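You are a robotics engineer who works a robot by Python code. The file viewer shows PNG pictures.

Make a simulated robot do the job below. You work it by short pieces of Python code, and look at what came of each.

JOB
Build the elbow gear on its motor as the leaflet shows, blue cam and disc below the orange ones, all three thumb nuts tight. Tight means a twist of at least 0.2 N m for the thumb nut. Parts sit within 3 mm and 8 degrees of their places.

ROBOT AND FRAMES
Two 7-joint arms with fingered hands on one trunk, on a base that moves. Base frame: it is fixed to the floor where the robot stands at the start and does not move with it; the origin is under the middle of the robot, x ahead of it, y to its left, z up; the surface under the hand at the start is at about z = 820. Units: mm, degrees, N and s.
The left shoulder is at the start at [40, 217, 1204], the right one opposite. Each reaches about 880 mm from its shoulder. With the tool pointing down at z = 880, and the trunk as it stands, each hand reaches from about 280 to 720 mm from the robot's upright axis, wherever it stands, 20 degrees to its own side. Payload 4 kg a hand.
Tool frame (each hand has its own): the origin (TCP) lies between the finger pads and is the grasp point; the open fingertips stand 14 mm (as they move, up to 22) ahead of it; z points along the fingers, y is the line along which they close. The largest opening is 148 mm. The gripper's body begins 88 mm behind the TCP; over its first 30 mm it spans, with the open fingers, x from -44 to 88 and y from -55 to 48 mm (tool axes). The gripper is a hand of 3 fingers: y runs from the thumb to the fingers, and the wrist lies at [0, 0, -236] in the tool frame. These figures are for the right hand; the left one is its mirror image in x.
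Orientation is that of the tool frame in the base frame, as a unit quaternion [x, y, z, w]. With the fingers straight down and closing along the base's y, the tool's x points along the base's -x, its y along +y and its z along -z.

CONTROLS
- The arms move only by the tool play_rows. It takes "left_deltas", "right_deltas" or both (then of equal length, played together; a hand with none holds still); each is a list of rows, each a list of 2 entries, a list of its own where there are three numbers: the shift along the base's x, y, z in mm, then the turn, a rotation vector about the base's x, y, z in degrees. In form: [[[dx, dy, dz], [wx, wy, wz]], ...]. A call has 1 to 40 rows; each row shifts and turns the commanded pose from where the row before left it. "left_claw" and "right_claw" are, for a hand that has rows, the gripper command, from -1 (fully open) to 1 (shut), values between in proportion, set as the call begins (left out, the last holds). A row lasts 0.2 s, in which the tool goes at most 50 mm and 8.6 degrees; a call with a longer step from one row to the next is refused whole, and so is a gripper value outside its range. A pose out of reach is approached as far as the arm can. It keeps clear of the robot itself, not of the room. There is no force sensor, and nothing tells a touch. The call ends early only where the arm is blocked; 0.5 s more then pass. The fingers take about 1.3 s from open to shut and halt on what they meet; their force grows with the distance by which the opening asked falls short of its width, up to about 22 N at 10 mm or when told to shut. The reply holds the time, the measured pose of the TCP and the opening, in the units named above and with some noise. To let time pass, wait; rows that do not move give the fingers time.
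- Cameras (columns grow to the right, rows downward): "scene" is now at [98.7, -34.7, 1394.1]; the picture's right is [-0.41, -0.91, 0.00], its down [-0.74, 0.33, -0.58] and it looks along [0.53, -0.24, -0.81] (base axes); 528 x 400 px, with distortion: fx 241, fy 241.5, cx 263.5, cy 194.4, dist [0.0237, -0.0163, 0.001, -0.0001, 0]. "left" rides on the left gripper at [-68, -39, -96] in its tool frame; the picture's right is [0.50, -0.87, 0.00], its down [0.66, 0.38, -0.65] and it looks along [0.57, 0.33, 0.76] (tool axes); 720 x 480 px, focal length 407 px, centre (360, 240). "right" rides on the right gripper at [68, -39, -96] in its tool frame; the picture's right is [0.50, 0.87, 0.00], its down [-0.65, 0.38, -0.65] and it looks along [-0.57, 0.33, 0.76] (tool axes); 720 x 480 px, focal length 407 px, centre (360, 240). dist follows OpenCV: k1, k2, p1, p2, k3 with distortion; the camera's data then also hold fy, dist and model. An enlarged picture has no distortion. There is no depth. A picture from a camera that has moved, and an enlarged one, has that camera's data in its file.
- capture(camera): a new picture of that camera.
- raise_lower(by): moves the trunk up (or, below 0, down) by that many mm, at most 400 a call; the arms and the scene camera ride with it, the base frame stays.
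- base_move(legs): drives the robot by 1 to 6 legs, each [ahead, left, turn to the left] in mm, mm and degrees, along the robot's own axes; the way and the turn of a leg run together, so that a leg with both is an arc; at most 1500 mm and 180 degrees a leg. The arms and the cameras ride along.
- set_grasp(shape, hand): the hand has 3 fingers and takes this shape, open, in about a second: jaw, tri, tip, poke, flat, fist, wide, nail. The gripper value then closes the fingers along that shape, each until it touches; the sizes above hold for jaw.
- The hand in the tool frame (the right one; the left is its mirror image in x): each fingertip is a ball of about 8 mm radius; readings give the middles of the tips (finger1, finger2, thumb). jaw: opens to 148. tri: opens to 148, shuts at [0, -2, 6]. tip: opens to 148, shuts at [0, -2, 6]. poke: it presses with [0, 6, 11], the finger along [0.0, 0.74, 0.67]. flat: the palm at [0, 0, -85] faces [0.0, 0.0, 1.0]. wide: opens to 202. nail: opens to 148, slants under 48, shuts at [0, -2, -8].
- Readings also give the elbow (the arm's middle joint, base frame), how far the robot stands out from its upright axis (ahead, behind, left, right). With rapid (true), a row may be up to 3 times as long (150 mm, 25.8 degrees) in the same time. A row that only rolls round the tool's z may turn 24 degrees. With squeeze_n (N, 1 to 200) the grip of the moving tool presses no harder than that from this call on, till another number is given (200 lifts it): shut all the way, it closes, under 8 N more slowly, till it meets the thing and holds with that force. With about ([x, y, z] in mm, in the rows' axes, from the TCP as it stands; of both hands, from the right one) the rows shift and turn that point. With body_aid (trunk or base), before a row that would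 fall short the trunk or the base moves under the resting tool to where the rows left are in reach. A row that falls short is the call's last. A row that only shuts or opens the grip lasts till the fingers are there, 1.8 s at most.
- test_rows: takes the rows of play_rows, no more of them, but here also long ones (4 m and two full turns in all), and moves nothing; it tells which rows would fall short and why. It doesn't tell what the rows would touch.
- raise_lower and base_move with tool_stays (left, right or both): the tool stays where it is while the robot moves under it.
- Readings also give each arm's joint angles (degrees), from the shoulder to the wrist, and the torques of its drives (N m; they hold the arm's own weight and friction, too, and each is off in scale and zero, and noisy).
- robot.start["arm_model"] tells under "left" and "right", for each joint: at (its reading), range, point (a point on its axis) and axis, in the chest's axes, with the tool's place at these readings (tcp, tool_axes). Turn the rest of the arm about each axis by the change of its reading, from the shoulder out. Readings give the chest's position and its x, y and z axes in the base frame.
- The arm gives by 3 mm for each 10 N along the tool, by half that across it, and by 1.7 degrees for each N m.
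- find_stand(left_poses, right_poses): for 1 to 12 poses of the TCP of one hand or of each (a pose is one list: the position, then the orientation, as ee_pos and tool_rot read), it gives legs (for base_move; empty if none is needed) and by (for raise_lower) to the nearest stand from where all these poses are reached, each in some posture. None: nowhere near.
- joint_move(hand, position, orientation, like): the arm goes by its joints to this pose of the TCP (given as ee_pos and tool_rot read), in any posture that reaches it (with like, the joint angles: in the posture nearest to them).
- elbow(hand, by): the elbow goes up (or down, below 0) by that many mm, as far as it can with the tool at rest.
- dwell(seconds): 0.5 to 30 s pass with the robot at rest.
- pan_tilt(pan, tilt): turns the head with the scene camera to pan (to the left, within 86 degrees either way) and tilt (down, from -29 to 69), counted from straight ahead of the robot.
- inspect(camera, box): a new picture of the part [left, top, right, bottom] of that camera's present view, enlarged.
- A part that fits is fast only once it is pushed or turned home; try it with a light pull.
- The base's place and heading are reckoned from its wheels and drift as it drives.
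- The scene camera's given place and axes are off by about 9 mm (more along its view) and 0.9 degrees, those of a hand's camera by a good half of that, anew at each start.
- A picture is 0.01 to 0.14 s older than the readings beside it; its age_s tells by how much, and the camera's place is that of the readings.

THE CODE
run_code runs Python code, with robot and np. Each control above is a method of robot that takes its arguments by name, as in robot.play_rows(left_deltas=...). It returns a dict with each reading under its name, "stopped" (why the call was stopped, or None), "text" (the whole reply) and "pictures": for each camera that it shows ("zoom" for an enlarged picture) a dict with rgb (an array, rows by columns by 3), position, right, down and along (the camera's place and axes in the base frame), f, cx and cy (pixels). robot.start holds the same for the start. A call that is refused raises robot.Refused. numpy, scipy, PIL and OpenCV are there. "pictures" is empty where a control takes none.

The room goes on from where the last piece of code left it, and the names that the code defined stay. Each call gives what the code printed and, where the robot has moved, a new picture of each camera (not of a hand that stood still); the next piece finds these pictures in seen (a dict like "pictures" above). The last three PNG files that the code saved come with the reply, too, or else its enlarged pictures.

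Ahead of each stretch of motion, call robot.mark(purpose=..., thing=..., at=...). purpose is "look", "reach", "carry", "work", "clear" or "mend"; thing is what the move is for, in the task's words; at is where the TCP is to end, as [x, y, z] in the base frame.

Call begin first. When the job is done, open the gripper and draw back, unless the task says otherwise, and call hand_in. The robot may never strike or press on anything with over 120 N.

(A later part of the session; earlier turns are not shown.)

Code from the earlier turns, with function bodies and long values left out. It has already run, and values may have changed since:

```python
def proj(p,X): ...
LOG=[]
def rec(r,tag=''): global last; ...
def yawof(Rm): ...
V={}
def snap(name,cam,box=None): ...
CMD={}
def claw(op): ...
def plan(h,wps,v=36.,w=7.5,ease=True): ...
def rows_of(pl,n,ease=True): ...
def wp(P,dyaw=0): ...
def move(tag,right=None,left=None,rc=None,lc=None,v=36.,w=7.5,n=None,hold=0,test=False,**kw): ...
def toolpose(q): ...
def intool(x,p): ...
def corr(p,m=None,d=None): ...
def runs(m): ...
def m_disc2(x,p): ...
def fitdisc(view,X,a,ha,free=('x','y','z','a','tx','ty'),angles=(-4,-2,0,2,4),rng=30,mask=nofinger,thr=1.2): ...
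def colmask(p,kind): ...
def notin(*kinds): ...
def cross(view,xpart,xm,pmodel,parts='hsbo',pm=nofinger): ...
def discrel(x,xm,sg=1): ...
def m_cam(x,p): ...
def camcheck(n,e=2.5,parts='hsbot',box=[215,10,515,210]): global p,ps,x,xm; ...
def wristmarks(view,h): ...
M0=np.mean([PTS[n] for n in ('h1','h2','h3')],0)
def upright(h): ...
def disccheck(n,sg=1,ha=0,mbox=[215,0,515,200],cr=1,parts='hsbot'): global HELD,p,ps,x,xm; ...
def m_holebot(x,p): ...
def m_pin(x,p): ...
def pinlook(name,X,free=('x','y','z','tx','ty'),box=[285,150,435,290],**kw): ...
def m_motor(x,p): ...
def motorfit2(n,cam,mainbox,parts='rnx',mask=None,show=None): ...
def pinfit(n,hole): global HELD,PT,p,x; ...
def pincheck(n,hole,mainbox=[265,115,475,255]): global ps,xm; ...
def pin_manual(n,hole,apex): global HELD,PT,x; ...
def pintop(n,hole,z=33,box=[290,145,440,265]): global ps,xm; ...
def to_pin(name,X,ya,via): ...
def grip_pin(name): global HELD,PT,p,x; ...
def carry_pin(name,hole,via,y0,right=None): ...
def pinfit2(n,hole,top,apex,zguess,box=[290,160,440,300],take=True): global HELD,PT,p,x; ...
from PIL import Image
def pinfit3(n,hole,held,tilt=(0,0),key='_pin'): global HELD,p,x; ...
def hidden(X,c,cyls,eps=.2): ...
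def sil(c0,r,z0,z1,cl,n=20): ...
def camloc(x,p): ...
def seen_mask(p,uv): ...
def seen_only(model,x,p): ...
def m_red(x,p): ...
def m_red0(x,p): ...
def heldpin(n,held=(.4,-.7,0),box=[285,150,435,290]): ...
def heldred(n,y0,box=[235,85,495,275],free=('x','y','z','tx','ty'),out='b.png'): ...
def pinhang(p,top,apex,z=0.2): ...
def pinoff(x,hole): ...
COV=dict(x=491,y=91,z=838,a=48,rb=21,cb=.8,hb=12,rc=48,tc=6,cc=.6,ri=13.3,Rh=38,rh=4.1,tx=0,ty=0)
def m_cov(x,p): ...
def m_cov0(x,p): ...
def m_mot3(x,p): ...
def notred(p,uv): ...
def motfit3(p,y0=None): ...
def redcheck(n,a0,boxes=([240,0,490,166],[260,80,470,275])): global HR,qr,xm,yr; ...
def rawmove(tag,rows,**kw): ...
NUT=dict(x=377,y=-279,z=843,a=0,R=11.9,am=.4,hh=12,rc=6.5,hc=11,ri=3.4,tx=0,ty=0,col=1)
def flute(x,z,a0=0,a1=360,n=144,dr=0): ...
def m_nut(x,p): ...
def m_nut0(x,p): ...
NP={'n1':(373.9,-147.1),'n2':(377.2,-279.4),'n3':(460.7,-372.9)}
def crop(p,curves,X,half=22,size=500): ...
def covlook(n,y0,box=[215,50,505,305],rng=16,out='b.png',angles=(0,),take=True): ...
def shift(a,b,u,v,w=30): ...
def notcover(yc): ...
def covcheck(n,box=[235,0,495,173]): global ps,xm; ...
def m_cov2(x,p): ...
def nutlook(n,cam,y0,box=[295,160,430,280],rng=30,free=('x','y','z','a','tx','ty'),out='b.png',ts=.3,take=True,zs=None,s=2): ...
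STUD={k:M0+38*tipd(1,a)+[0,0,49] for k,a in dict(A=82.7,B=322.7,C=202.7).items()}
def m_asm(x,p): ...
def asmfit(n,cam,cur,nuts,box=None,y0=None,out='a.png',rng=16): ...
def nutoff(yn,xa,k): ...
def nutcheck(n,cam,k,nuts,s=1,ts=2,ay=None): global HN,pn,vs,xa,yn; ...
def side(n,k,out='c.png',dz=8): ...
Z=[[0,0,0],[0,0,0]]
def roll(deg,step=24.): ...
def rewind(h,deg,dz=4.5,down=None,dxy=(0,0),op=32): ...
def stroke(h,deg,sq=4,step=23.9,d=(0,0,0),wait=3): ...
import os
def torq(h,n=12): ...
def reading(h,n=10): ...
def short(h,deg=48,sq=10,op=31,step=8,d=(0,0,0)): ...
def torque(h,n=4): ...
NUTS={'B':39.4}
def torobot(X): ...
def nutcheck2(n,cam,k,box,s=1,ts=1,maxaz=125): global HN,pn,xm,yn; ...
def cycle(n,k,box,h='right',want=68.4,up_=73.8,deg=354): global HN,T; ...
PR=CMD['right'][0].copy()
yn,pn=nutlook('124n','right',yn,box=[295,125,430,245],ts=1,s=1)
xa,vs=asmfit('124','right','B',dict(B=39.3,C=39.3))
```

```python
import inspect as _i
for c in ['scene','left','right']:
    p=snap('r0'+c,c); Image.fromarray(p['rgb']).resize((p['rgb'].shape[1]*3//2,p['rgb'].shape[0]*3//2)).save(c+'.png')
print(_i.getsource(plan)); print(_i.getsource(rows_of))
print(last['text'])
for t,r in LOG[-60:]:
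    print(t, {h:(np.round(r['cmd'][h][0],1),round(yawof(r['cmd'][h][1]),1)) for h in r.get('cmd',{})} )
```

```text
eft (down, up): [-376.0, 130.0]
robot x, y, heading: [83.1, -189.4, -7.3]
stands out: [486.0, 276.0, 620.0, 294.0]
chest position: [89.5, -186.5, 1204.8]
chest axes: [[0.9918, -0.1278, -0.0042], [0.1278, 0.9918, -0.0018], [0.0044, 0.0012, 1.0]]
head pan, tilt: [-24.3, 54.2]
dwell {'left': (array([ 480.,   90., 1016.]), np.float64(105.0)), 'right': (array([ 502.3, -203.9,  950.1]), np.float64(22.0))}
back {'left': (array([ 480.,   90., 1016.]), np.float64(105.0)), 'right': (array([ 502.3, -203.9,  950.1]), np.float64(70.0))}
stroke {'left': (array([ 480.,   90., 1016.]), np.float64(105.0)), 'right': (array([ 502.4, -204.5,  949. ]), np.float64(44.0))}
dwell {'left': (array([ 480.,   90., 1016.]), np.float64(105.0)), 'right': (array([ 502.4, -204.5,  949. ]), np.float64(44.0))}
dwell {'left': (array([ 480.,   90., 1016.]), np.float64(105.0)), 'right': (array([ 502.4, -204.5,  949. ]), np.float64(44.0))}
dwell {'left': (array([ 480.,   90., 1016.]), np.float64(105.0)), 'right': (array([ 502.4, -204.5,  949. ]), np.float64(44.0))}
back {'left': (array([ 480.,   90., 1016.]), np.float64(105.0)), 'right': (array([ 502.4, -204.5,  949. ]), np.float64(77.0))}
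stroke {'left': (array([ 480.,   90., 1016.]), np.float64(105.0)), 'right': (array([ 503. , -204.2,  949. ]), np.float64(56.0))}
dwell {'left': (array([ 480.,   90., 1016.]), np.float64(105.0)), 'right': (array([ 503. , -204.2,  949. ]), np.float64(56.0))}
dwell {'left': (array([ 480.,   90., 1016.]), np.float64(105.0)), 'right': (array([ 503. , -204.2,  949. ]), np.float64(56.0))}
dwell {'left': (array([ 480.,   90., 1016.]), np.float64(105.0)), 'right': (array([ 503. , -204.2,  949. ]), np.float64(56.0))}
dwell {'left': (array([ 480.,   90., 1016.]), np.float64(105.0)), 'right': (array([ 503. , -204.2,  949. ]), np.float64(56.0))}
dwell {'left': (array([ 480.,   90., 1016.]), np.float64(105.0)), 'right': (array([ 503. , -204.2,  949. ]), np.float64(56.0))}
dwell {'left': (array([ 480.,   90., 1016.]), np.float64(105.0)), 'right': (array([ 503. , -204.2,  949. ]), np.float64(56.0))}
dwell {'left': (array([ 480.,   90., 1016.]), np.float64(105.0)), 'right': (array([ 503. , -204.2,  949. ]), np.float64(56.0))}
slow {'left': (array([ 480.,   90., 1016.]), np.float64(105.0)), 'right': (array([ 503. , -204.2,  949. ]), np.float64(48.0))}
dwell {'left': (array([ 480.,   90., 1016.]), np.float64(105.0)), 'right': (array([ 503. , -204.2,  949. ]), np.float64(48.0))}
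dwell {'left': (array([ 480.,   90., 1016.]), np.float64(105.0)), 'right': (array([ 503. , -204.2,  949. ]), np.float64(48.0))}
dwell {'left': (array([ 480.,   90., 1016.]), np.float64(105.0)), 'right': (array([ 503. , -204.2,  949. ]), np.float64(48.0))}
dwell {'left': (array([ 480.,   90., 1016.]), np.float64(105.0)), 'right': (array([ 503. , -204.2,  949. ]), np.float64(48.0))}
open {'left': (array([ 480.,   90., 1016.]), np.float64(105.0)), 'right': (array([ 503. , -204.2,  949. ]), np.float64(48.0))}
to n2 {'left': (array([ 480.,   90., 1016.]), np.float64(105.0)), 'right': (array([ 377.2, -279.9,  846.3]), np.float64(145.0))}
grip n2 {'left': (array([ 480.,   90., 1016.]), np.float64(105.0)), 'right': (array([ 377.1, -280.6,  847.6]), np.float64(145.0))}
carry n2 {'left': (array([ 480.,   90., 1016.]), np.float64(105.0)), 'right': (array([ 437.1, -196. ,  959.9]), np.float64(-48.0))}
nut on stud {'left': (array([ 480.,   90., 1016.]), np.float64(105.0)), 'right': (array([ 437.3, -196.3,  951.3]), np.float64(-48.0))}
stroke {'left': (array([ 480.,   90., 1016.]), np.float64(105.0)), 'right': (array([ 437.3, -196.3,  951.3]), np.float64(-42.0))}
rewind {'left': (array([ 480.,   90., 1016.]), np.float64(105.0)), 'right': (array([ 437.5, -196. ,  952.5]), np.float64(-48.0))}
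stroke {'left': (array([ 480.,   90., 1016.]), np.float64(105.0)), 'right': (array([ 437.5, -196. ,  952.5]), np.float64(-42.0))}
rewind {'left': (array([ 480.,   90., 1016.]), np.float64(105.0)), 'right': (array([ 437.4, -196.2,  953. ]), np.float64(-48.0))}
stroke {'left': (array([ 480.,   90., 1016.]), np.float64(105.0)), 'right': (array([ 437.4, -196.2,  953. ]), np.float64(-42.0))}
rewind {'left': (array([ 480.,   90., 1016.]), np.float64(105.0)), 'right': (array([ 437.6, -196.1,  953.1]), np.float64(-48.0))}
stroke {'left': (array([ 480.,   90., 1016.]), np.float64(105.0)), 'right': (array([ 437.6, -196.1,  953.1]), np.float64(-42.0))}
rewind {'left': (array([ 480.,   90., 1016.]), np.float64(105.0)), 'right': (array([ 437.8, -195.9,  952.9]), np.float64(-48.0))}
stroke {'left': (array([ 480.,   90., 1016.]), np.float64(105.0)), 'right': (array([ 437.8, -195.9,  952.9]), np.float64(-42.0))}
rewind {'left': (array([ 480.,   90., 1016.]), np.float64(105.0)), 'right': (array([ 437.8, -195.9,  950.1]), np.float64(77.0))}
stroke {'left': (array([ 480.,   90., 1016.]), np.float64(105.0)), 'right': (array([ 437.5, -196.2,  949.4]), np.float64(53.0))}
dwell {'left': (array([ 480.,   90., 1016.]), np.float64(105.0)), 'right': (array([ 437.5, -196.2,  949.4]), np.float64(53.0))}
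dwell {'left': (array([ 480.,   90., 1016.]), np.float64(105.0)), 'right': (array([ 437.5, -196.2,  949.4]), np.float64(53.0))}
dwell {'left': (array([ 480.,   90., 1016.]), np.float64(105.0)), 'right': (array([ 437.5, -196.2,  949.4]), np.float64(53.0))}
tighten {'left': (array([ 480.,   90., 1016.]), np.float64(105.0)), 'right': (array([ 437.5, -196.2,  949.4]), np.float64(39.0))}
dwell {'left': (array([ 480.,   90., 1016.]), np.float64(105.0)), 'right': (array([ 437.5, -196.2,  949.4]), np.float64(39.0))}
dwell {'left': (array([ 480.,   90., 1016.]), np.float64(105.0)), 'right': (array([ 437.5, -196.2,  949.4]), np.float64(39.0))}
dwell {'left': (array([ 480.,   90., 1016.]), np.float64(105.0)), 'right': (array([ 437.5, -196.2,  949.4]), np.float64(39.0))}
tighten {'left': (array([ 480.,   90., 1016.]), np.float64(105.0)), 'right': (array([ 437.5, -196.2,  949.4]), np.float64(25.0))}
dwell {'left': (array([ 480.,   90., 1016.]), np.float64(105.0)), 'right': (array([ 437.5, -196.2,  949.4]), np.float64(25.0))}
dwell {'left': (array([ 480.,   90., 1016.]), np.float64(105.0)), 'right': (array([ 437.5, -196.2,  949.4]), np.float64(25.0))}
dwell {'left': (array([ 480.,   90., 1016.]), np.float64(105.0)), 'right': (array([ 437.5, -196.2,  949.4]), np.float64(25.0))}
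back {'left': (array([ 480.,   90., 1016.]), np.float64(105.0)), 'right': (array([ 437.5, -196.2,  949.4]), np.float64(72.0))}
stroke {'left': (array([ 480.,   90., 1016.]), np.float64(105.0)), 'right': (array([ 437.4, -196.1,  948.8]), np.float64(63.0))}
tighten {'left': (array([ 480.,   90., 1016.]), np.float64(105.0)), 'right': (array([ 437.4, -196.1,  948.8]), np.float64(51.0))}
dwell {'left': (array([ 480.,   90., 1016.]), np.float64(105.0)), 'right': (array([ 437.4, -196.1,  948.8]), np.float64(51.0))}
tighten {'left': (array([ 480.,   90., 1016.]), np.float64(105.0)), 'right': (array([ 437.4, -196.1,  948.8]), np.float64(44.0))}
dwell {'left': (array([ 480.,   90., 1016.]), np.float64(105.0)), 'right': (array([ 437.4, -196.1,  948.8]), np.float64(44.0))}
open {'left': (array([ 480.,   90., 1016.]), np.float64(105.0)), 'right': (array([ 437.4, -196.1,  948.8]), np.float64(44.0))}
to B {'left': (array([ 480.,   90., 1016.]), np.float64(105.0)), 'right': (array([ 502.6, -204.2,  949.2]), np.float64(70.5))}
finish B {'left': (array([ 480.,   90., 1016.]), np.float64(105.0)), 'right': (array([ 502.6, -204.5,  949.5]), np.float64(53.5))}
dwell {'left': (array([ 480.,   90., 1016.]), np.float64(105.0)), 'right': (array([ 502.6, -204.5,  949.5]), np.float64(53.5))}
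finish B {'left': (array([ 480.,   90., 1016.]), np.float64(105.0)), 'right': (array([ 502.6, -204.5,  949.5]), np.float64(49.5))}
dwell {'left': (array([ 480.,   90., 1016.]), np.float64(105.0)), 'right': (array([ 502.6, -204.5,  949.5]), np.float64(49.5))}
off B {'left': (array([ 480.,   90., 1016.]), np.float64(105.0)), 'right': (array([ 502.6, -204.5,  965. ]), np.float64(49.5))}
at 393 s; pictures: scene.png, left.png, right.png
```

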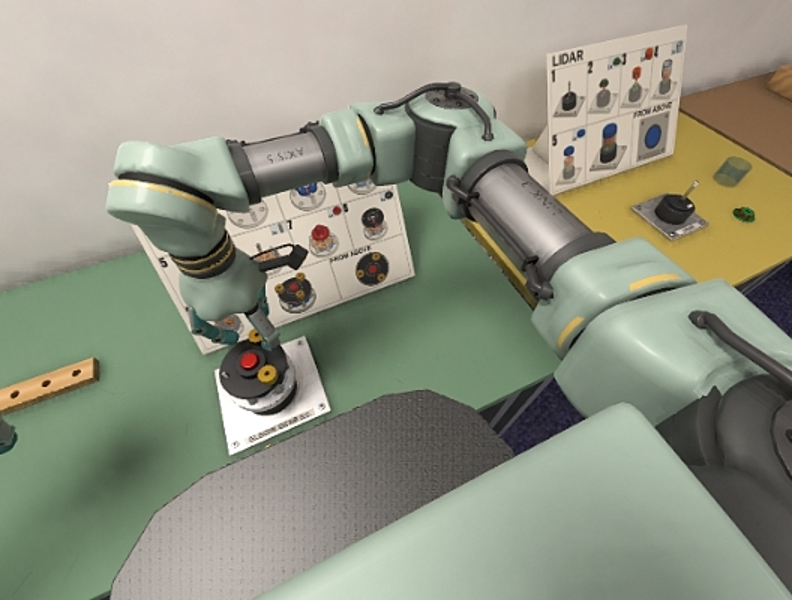

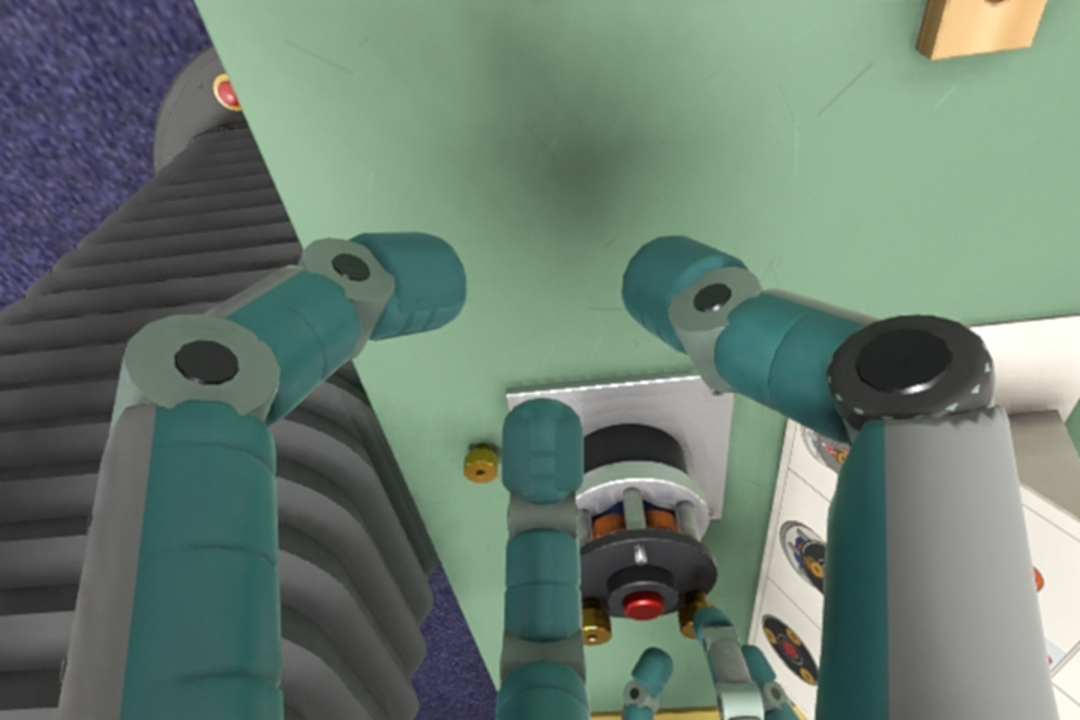

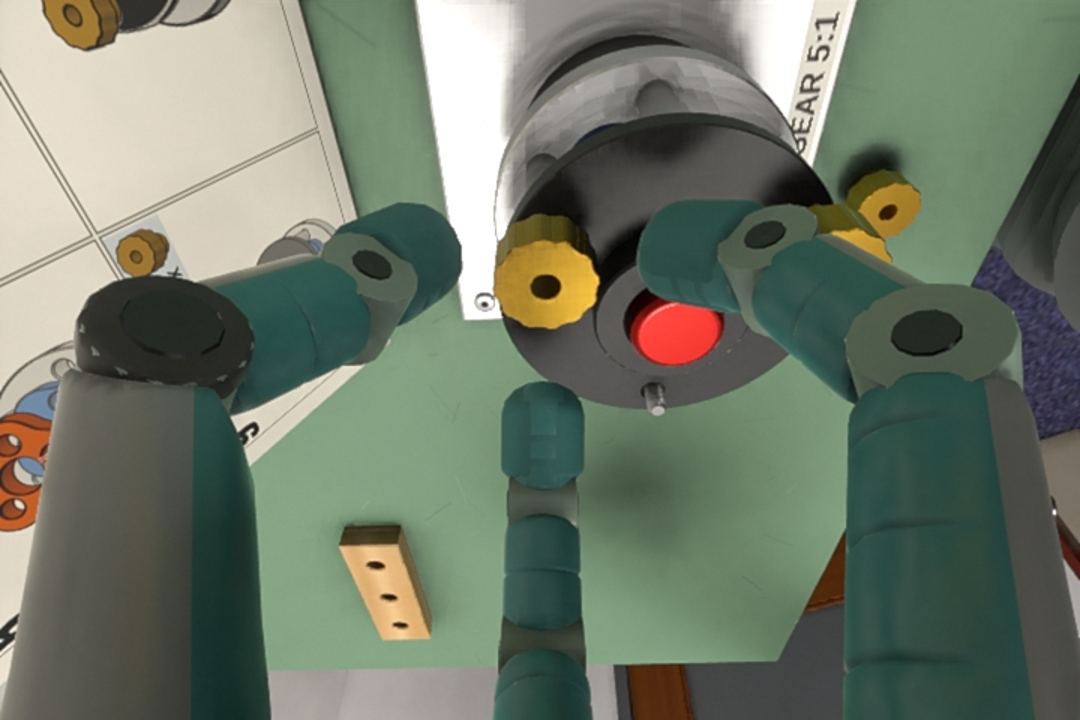

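```python
n1=np.array(NP['n1'])
path=[wp([385,-105,925],26),wp([n1[0]+.8,n1[1]-1,880],0),wp([n1[0]+.8,n1[1]-1,845],0)]
move('t',left=path,test=True)
# longer test with coarse rows
def trows(h,seq):
    P,Rm=CMD[h]; P=P.copy(); rows=[]
    for Q,dy in seq:
        Q=np.array(Q,float); k=max(1,int(np.ceil(abs(dy)/90)))
        for i in range(k): rows.append([list((Q-P)/k),[0,0,dy/k]])
        P=Q
    print(robot.test_rows(**{h+'_deltas':rows})['text'])
A=STUD['A']
for start,end in [(196,-160),(192,-162),(190,-164),(200,-150)]:
    print(start,end)
    trows('left',[([385,-105,925],26),([n1[0],n1[1],880],0),([n1[0],n1[1],845],0),([n1[0],n1[1],975],0),([A[0],A[1],975],start-131),([A[0],A[1],950],0),([A[0],A[1],950],end-start)])
print(COV)
```

```text
11 left hand would fall short: row 6 (row 6: joint 4 at its end (1 is at the shoulder); short by 35.0 mm and 4.0 degrees; another posture of the arm reaches the last pose; with body_aid the robot looks for a place from which the rows are in reach)
left fingertips at the last pose, as now bent (base frame): [[348.0, -138.0, 842.0], [379.0, -175.0, 842.0], [395.0, -129.0, 842.0]]
196 -160
left hand would fall short: row 1, 5, 6, 7, 8, 9, 10 (row 1: joint 4 at its end (1 is at the shoulder); short by 59.0 mm and 6.0 degrees; the last pose is in reach with the trunk moved by -200.0 mm; with body_aid the robot looks for a place from which the rows are in reach)
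left fingertips at the last pose, as now bent (base frame): [[458.0, -163.0, 946.0], [504.0, -147.0, 946.0], [466.0, -116.0, 946.0]]
192 -162
left hand would fall short: row 1, 5, 6, 7, 8, 9, 10 (row 1: joint 4 at its end (1 is at the shoulder); short by 59.0 mm and 6.0 degrees; the last pose is in reach with the trunk moved by -200.0 mm; with body_aid the robot looks for a place from which the rows are in reach)
left fingertips at the last pose, as now bent (base frame): [[457.0, -162.0, 946.0], [503.0, -148.0, 946.0], [467.0, -116.0, 946.0]]
190 -164
left hand would fall short: row 1, 5, 6, 7, 8, 9, 10 (row 1: joint 4 at its end (1 is at the shoulder); short by 59.0 mm and 6.0 degrees; the last pose is in reach with the trunk moved by -300.0 mm; with body_aid the robot looks for a place from which the rows are in reach)
left fingertips at the last pose, as now bent (base frame): [[457.0, -162.0, 946.0], [503.0, -149.0, 946.0], [468.0, -116.0, 946.0]]
200 -150
left hand would fall short: row 1, 5, 6, 7, 8, 9, 10 (row 1: joint 4 at its end (1 is at the shoulder); short by 59.0 mm and 6.0 degrees; the last pose is in reach with the trunk moved by -300.0 mm; with body_aid the robot looks for a place from which the rows are in reach)
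left fingertips at the last pose, as now bent (base frame): [[462.0, -166.0, 946.0], [504.0, -143.0, 946.0], [462.0, -118.0, 946.0]]
{'x': 490.3, 'y': 91.4, 'z': 838.6, 'a': 47.9, 'rb': 21.05, 'cb': 0.8, 'hb': 12, 'rc': 47.35, 'tc': 6.6, 'cc': 0.6, 'ri': 13.15, 'Rh': 38.05, 'rh': 3.85, 'tx': 0, 'ty': 0}
at 393 s; pictures: scene
```

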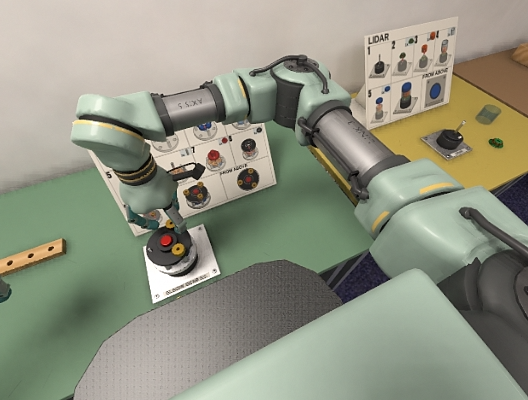

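```python
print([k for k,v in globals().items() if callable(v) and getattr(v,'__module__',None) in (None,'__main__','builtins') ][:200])
am=robot.start['arm_model']
import json
print(json.dumps(am['left'],default=lambda o:np.round(o,3).tolist())[:2500])
print('right hand alternative')
trows('right',[([490,-195,985],10),([n1[0],n1[1],985],191.5),([n1[0],n1[1],845],0),([n1[0],n1[1],975],0),([A[0],A[1],975],61),([A[0],A[1],950],0),([A[0],A[1],950],-354)])
```

```text
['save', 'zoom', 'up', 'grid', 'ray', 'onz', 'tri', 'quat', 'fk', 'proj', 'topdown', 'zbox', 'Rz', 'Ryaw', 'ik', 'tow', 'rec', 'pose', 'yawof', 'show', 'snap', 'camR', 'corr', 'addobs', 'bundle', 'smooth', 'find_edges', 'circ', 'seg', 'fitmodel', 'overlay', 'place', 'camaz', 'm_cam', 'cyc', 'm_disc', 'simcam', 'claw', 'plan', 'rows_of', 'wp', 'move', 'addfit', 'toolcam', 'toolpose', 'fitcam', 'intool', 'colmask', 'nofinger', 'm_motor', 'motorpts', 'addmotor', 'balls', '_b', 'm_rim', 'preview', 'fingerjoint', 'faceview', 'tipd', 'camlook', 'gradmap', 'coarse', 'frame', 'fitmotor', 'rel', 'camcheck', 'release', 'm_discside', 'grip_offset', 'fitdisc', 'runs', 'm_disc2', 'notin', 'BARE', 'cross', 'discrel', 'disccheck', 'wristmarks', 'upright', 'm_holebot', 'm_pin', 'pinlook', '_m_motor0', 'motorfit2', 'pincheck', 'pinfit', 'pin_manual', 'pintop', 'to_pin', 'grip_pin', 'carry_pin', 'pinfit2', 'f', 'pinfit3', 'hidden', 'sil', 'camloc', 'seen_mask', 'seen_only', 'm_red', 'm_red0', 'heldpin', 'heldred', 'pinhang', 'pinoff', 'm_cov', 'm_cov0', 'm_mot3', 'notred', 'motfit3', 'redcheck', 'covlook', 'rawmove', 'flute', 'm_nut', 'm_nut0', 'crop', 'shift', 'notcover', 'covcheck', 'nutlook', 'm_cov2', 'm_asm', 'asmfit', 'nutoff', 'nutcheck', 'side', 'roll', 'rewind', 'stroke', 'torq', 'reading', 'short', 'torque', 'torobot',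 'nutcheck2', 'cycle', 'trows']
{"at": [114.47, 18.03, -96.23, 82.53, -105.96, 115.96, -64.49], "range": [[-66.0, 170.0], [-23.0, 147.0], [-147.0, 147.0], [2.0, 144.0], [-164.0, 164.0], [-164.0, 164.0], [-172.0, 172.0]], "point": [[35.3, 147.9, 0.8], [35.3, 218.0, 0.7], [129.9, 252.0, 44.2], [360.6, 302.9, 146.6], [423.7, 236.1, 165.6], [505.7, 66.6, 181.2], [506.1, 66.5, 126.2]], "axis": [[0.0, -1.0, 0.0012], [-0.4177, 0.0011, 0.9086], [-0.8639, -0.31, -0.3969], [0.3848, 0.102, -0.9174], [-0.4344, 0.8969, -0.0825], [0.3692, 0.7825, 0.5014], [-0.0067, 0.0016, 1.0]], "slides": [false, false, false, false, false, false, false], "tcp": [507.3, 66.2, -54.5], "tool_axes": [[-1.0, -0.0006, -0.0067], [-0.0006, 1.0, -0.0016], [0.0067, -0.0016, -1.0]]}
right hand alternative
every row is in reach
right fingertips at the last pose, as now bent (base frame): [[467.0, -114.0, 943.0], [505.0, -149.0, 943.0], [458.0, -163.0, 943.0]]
at 393 s; pictures: scene
```

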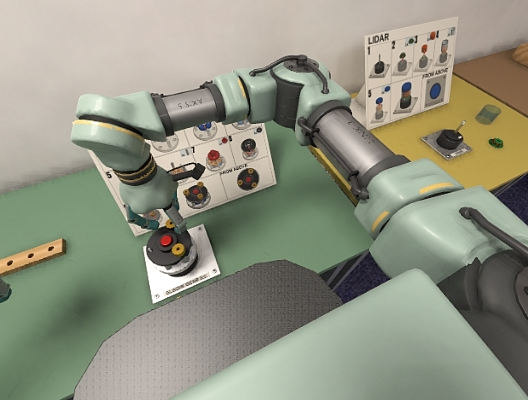

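```python
for c in ['left','right']:
    q=corr(V['r0'+c]); print(c,proj(q,np.array([n1[0],n1[1],843.]))[0]*1.5)
path=[wp([496,-201,976],14),wp([388,-152,978],165),wp([375,-147.8,962],22.5),wp([373.8,-147.6,900],0),wp([373.8,-147.6,847.4],0)]
move('t',right=path,w=8.2,v=30,test=True)
robot.mark(purpose='reach',thing='third thumb nut',at=[373.8,-147.6,847.4])
pl=plan('right',path,30,8.2); print(pl[2][-1])
```

```text
left [482.39 472.93]
right [885.18 212.39]
30 every row is in reach
right fingertips at the last pose, as now bent (base frame): [[397.0, -127.0, 840.0], [379.0, -175.0, 840.0], [348.0, -138.0, 840.0]]
28.393568542882527
at 393 s; pictures: scene
```

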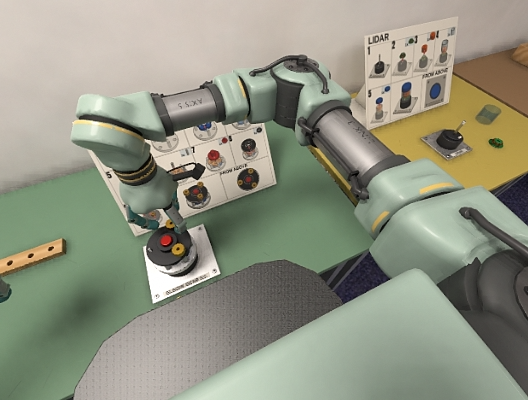

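```python
move('to n1',right=path,w=8.2,v=30,rc=claw(38))
yn,pn=nutlook('n1a','right',dict(NUT,x=n1[0],y=n1[1],z=843,a=0),zs=.3,ts=.1)
print(yn); Pt,Rt=toolpose(pn); print('tool',Pt,yawof(Rt))
```

```text
right [ 373.6 -146.8  846.2] yaw -108.64 z axis [ 0.23 -0.12] open 37.6 q [90.7, -6.9, -115.7, 116.5, -124.5, 79.2, -65.3] elbow [461.7, -383.3, 1198.5] t 399.6
   cmd [ 373.8 -147.6  847.4] yaw -109.00 err [-0.2  0.8 -1.2] tips [[23.7, 14.4, 6.0], [-22.6, 14.0, 5.8], [0.1, -27.4, 6.2]]
["right joints allow a turn about the tool's z of: [270.0, -120.0]"]
x=374.13(0.03) y=-146.49(0.08) z=844.01(0.11) a=-0.10(0.32) tx=-0.29(0.10) ty=-0.06(0.11) | rms 0.67 n 249/298
nut in tool [0.38 0.42 1.83] foot [ 0.27  0.38 24.83] a-yaw 18.6
{'x': np.float64(374.12720108358604), 'y': np.float64(-146.48869283672218), 'z': np.float64(844.0131294811429), 'a': np.float64(-0.09510466328080126), 'R': 12.2, 'am': 0.33, 'hh': 11.8, 'rc': 6.9, 'hc': 11.2, 'ri': 3.45, 'tx': np.float64(-0.2930273039440071), 'ty': np.float64(-0.059395948550484044), 'col': 1}
tool [ 373.6  -146.72  845.85] -108.71054562281688
at 400 s; pictures: scene, right, b.png
```

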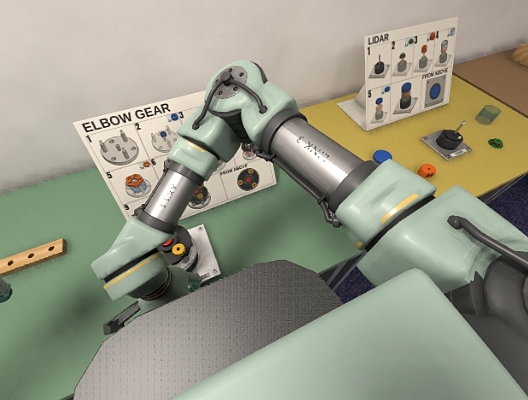

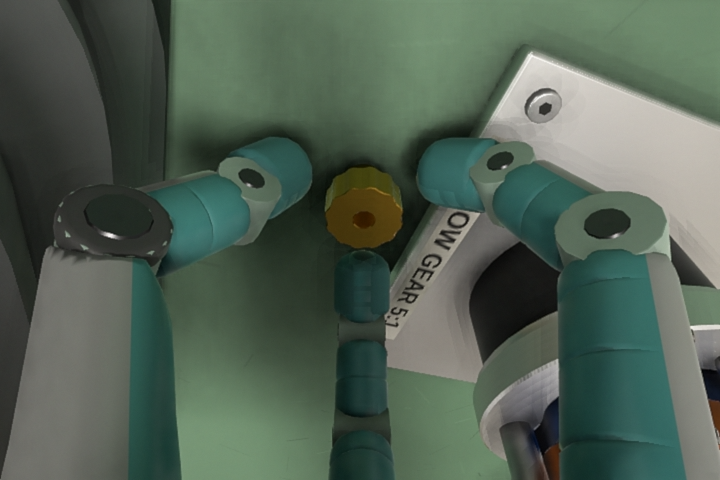

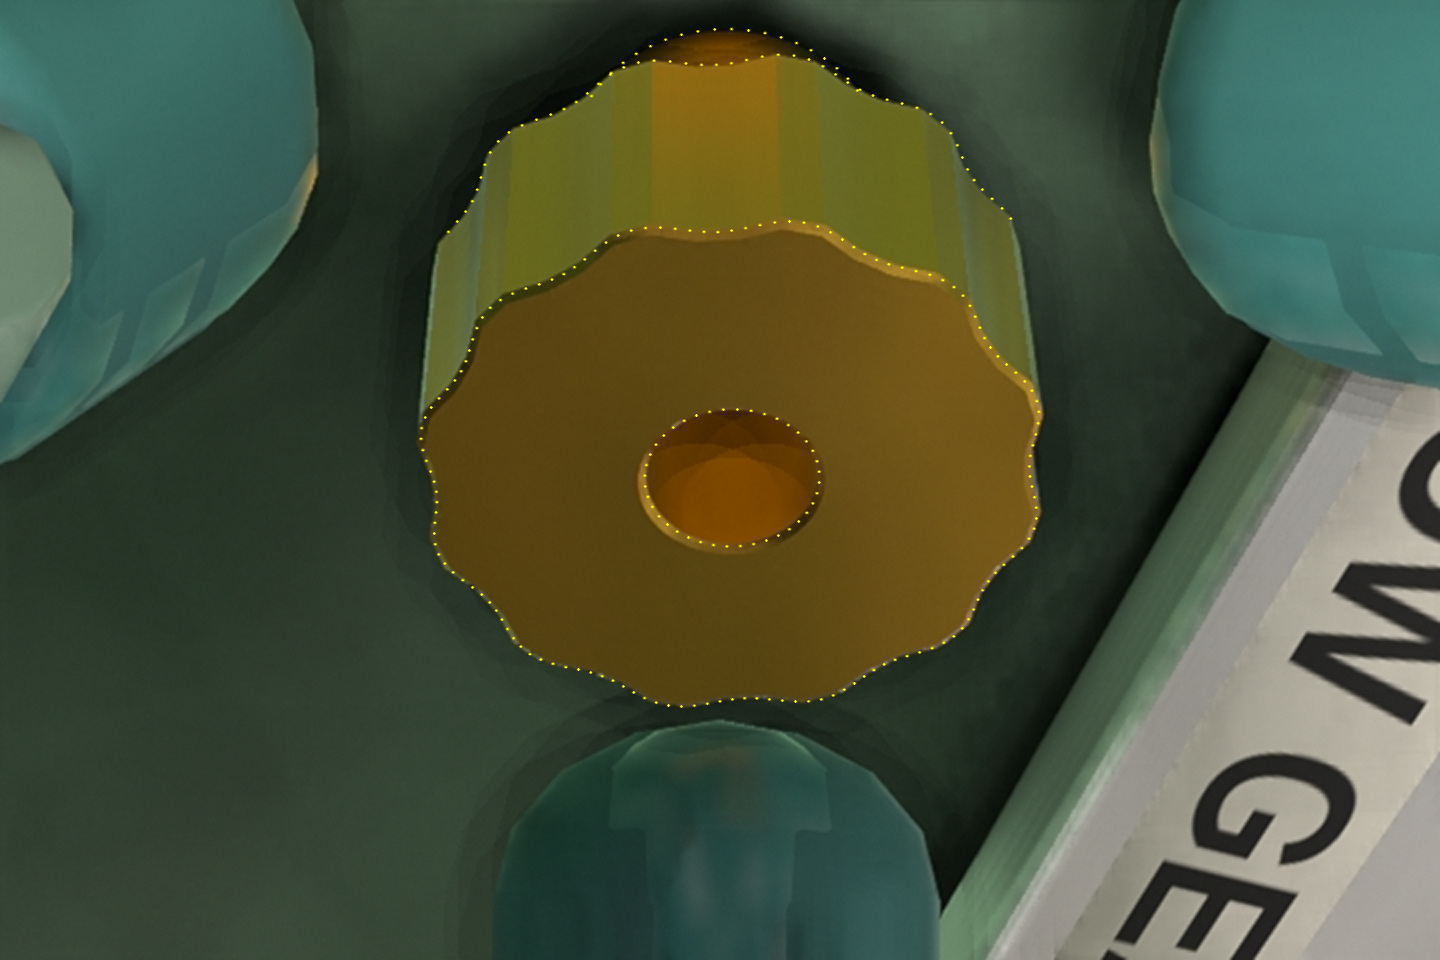

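```python
rawmove('grip n1',{'right':[Z]},right_claw=1,squeeze_n=4)
yn,pn=nutlook('n1b','right',yn,ts=1.,s=1,rng=8)
HN=intool(yn,pn)
```

```text
right [ 373.6 -147.   846.1] yaw -108.64 z axis [ 0.23 -0.12] open 18.9 q [90.7, -6.8, -115.7, 116.6, -124.5, 79.2, -65.3] elbow [461.7, -383.3, 1198.5] t 400.9
   cmd [ 373.8 -147.6  847.4] yaw -109.00 err [-0.2  0.6 -1.3] tips [[17.0, 10.0, 5.7], [-16.1, 9.4, 6.0], [0.2, -17.1, 6.5]] tq [17.5, 0.04, 4.04, 0.98, -0.01, -0.03, 0.0]
["right joints allow a turn about the tool's z of: [270.0, -120.0]"]
x=375.33(0.02) y=-146.44(0.07) z=844.35(0.10) a=0.06(0.25) tx=-0.19(0.08) ty=-0.19(0.14) | rms 0.51 n 172/298
nut in tool [0.91 1.44 1.52] foot [ 0.85  1.43 24.52] a-yaw 18.8
at 401 s; pictures: scene, right, b.png
```

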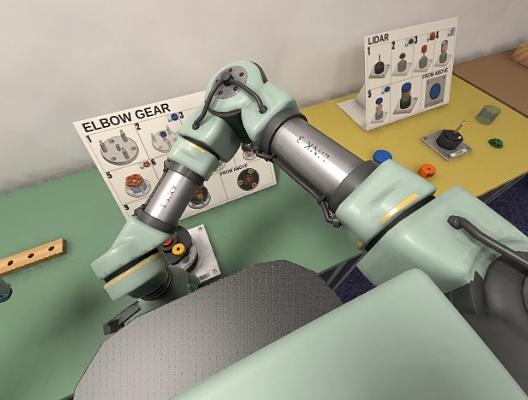

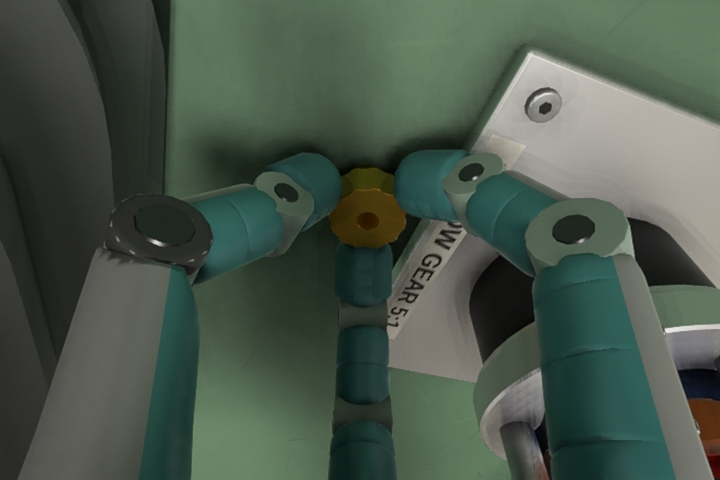

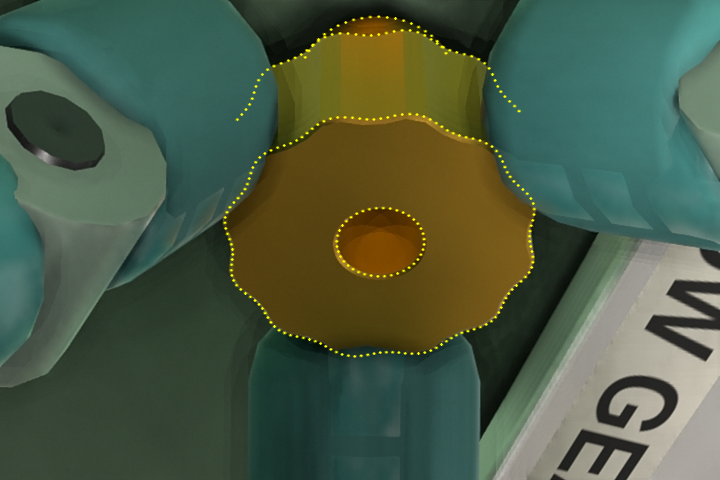

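```python
tg=[476.3,-145.4,959.6]
robot.mark(purpose='carry',thing='third thumb nut',at=[476.3,-145.4,951])
path=[wp([373.8,-147.6,940],0),wp([380,-147.5,962],0),wp([410,-147,970],12),wp([474,-145.4,970],44),wp(tg,5)]
move('t',right=path,w=7.5,v=22,test=True)
move('carry n1',right=path,w=7.5,v=22,squeeze_n=4)
d,T,a=nutcheck('n1c','right','A',NUTS)
side('n1c','A')
```

```text
15 every row is in reach
right fingertips at the last pose, as now bent (base frame): [[472.0, -126.0, 952.0], [495.0, -150.0, 952.0], [464.0, -156.0, 952.0]]
right [ 478.3 -144.   959.1] yaw -47.54 z axis [-0.06  0.15] open 19.7 q [106.2, -3.0, -109.8, 101.6, -99.8, 79.0, -153.0] elbow [450.6, -406.0, 1300.6] t 404.6
   cmd [ 476.3 -145.4  959.6] yaw -48.00 err [ 2.   1.4 -0.5] tips [[16.7, 9.0, 6.0], [-16.3, 9.2, 5.8], [0.2, -17.1, 6.5]]
["right joints allow a turn about the tool's z of: [360.0, -20.0]"]
x=476.80(0.07) y=-142.77(0.03) z=956.54(0.10) a=-59.20(0.29) tx=0.36(0.17) ty=1.03(0.12) | rms 0.54 n 157/298
nut in tool [0.57 1.39 1.64] foot [ 0.84  1.12 24.64] a-yaw 18.4
x=472.02(0.13) y=-180.53(0.11) z=881.21(0.10) a=262.69(0.12) tx=0.01(0.08) ty=0.04(0.07) cx=-0.23(0.09) cy=-0.01(0.10) | rms 0.49 n 160/716
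foot off [-0.52  0.22 52.32] top off [-0.12  0.08 75.32] tilt [0.35 0.98] angle 0.8
TCP off [-0.76 -1.29 76.95]
at 405 s; pictures: scene, right, b.png, a.png, c.png
```

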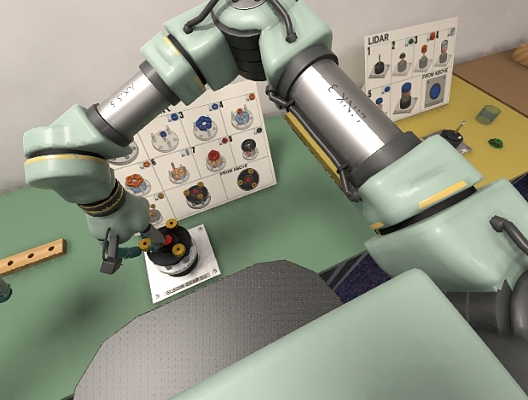

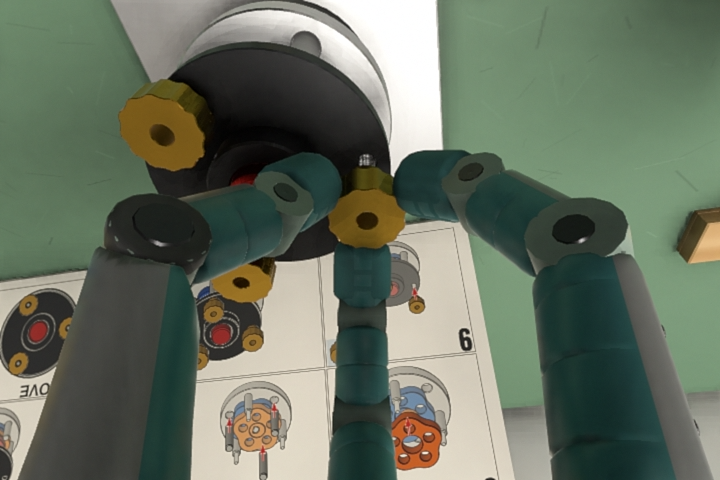

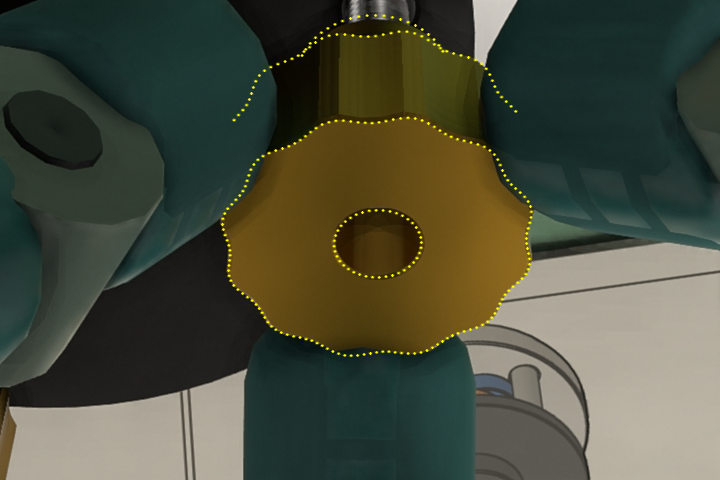

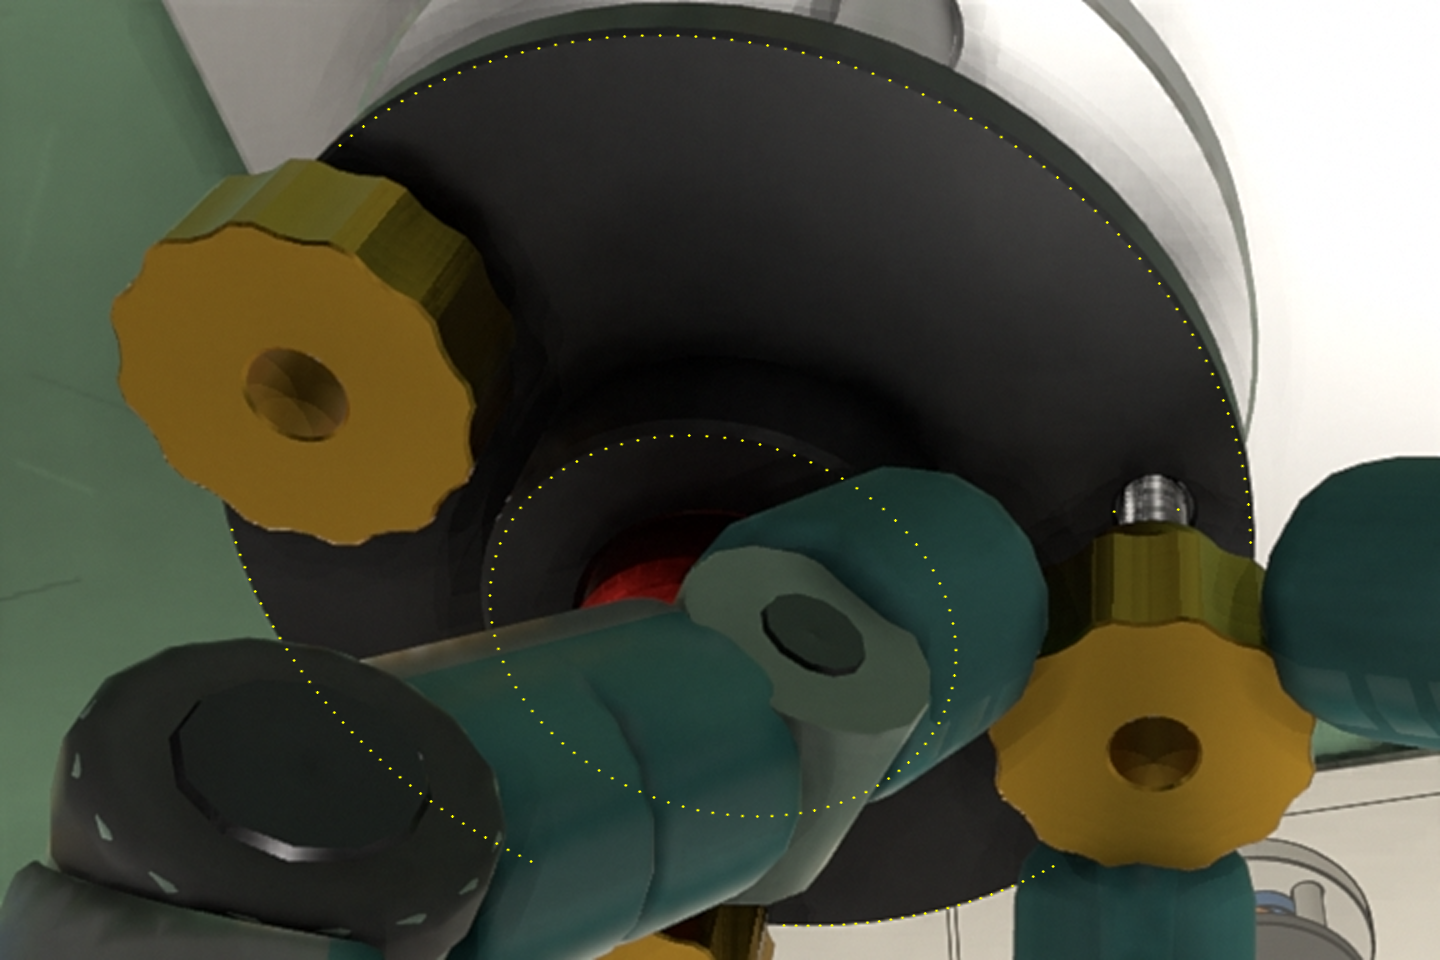

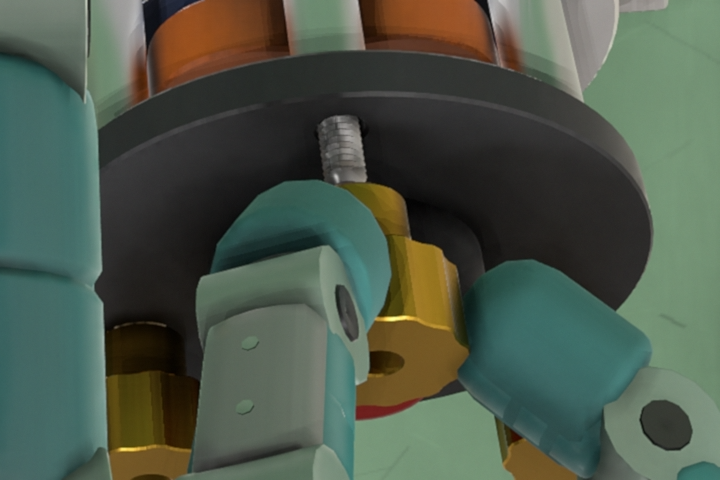

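```python
p=corr(V['n1cl']); im=Image.fromarray(p['rgb']).resize((1440,960),Image.LANCZOS)
from PIL import ImageDraw
dr=ImageDraw.Draw(im)
def ring(c,r,col):
    t=np.linspace(0,2*np.pi,60); X=np.stack([c[0]+r*np.cos(t),c[1]+r*np.sin(t),c[2]+0*t],1); uv=proj(p,X)*2
    for u,v in uv: dr.ellipse([u-1,v-1,u+1,v+1],fill=col)
Ab=np.array([A[0],A[1],M0[2]])
ring(Ab+[0,0,39.2],3.85,'cyan'); ring(Ab+[0,0,39.2],3,'red'); ring(Ab+[0,0,48],3,'red')
ring(Ab+[0,0,52.3],6.9,'lime'); ring(Ab+[0,0,52.3+11.2],6.9,'lime'); ring(Ab+[0,0,52.3+11.2],12.2,'magenta'); ring(Ab+[0,0,75.3],12.2,'magenta'); ring(Ab+[0,0,75.3],3.45,'magenta')
ring(M0+[0,0,39.2],47.35,'cyan')
im.save('a.png')
```

```text
at 405 s; pictures: a.png
```

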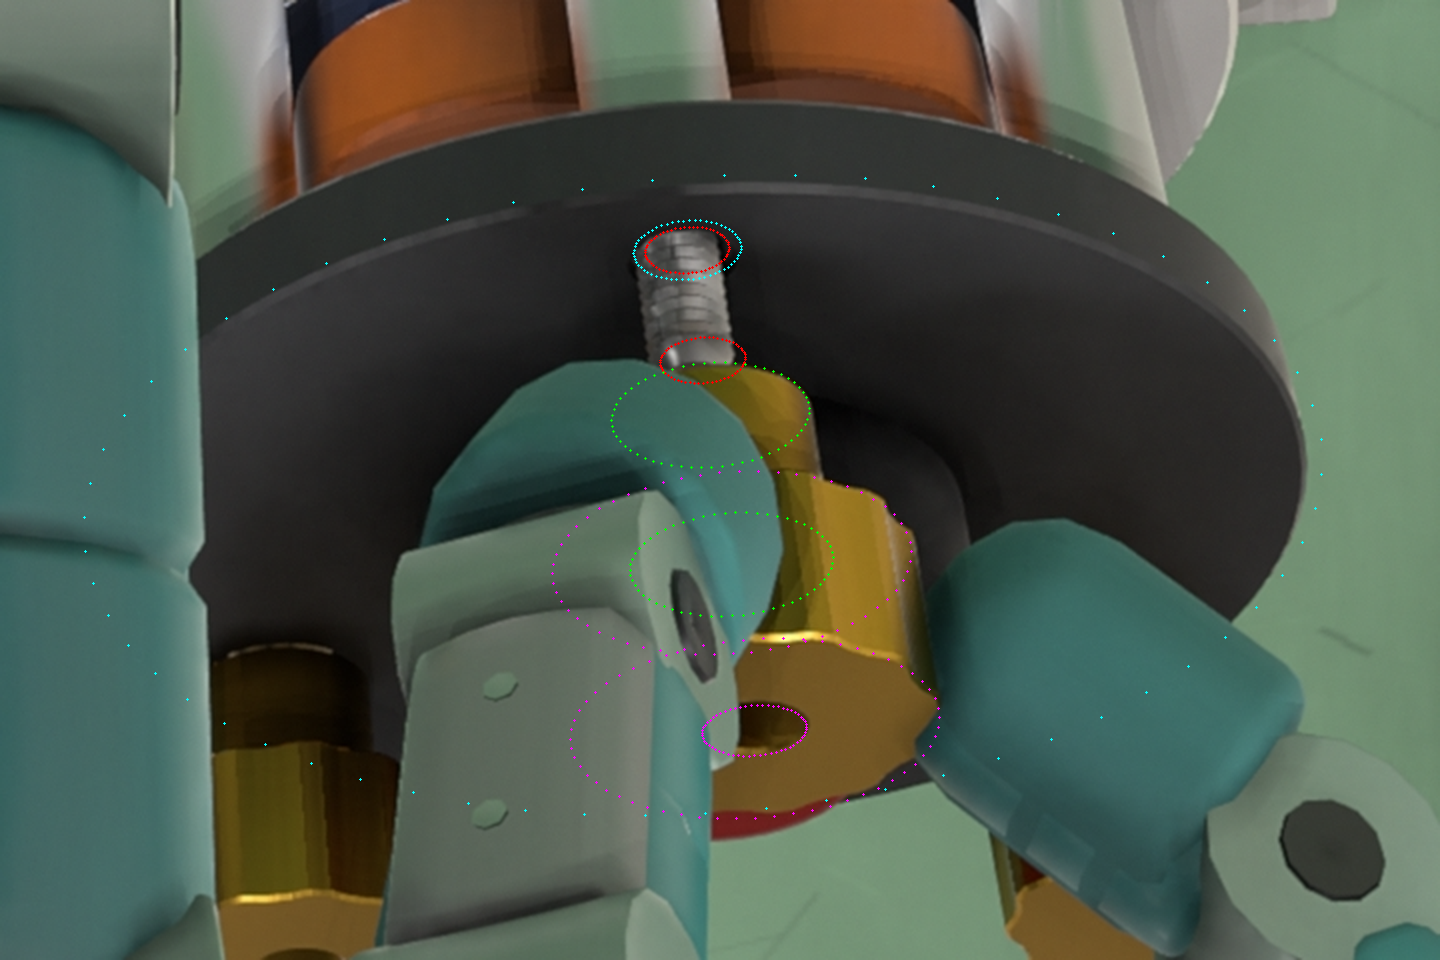

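```python
rawmove('nut on stud',{'right':[[[-.2,-.1,-2.4],[0,0,0]],[[0,0,-2.4],[0,0,0]],[[0,0,-2.2],[0,0,0]],[[0,0,-1.7],[0,0,0]]]},squeeze_n=4)
d,T,a=nutcheck('n1d','right','A',NUTS)
side('n1d','A')
```

```text
right [ 476.  -143.8  951.5] yaw -47.54 z axis [0.09 0.21] open 20.0 q [105.4, -3.0, -110.4, 101.9, -100.6, 78.3, -152.2] elbow [455.1, -403.7, 1295.6] t 405.7
   cmd [ 476.1 -145.5  950.9] yaw -48.00 err [-0.1  1.7  0.6] tips [[16.6, 9.9, 5.9], [-16.4, 10.0, 5.9], [0.2, -17.1, 6.5]] tq [18.45, 2.58, 3.2, -0.15, 0.15, 0.52, 0.06]
["right joints allow a turn about the tool's z of: [360.0, -20.0]"]
x=476.75(0.07) y=-142.61(0.03) z=949.59(0.10) a=-58.89(0.27) tx=-0.00(0.19) ty=1.27(0.11) | rms 0.54 n 152/298
nut in tool [1.11 1.95 1.19] foot [ 1.34  1.52 24.18] a-yaw 18.6
x=472.89(0.13) y=-181.20(0.12) z=881.67(0.10) a=262.70(0.12) tx=0.05(0.08) ty=0.01(0.07) cx=-0.30(0.10) cy=-0.00(0.10) | rms 0.42 n 142/716
foot off [-1.49  0.93 44.89] top off [-0.98  0.95 67.88] tilt [-0.05  1.25] angle 1.1
TCP off [-1.67 -1.19 69.06]
at 406 s; pictures: scene, right, b.png, a.png, c.png
```

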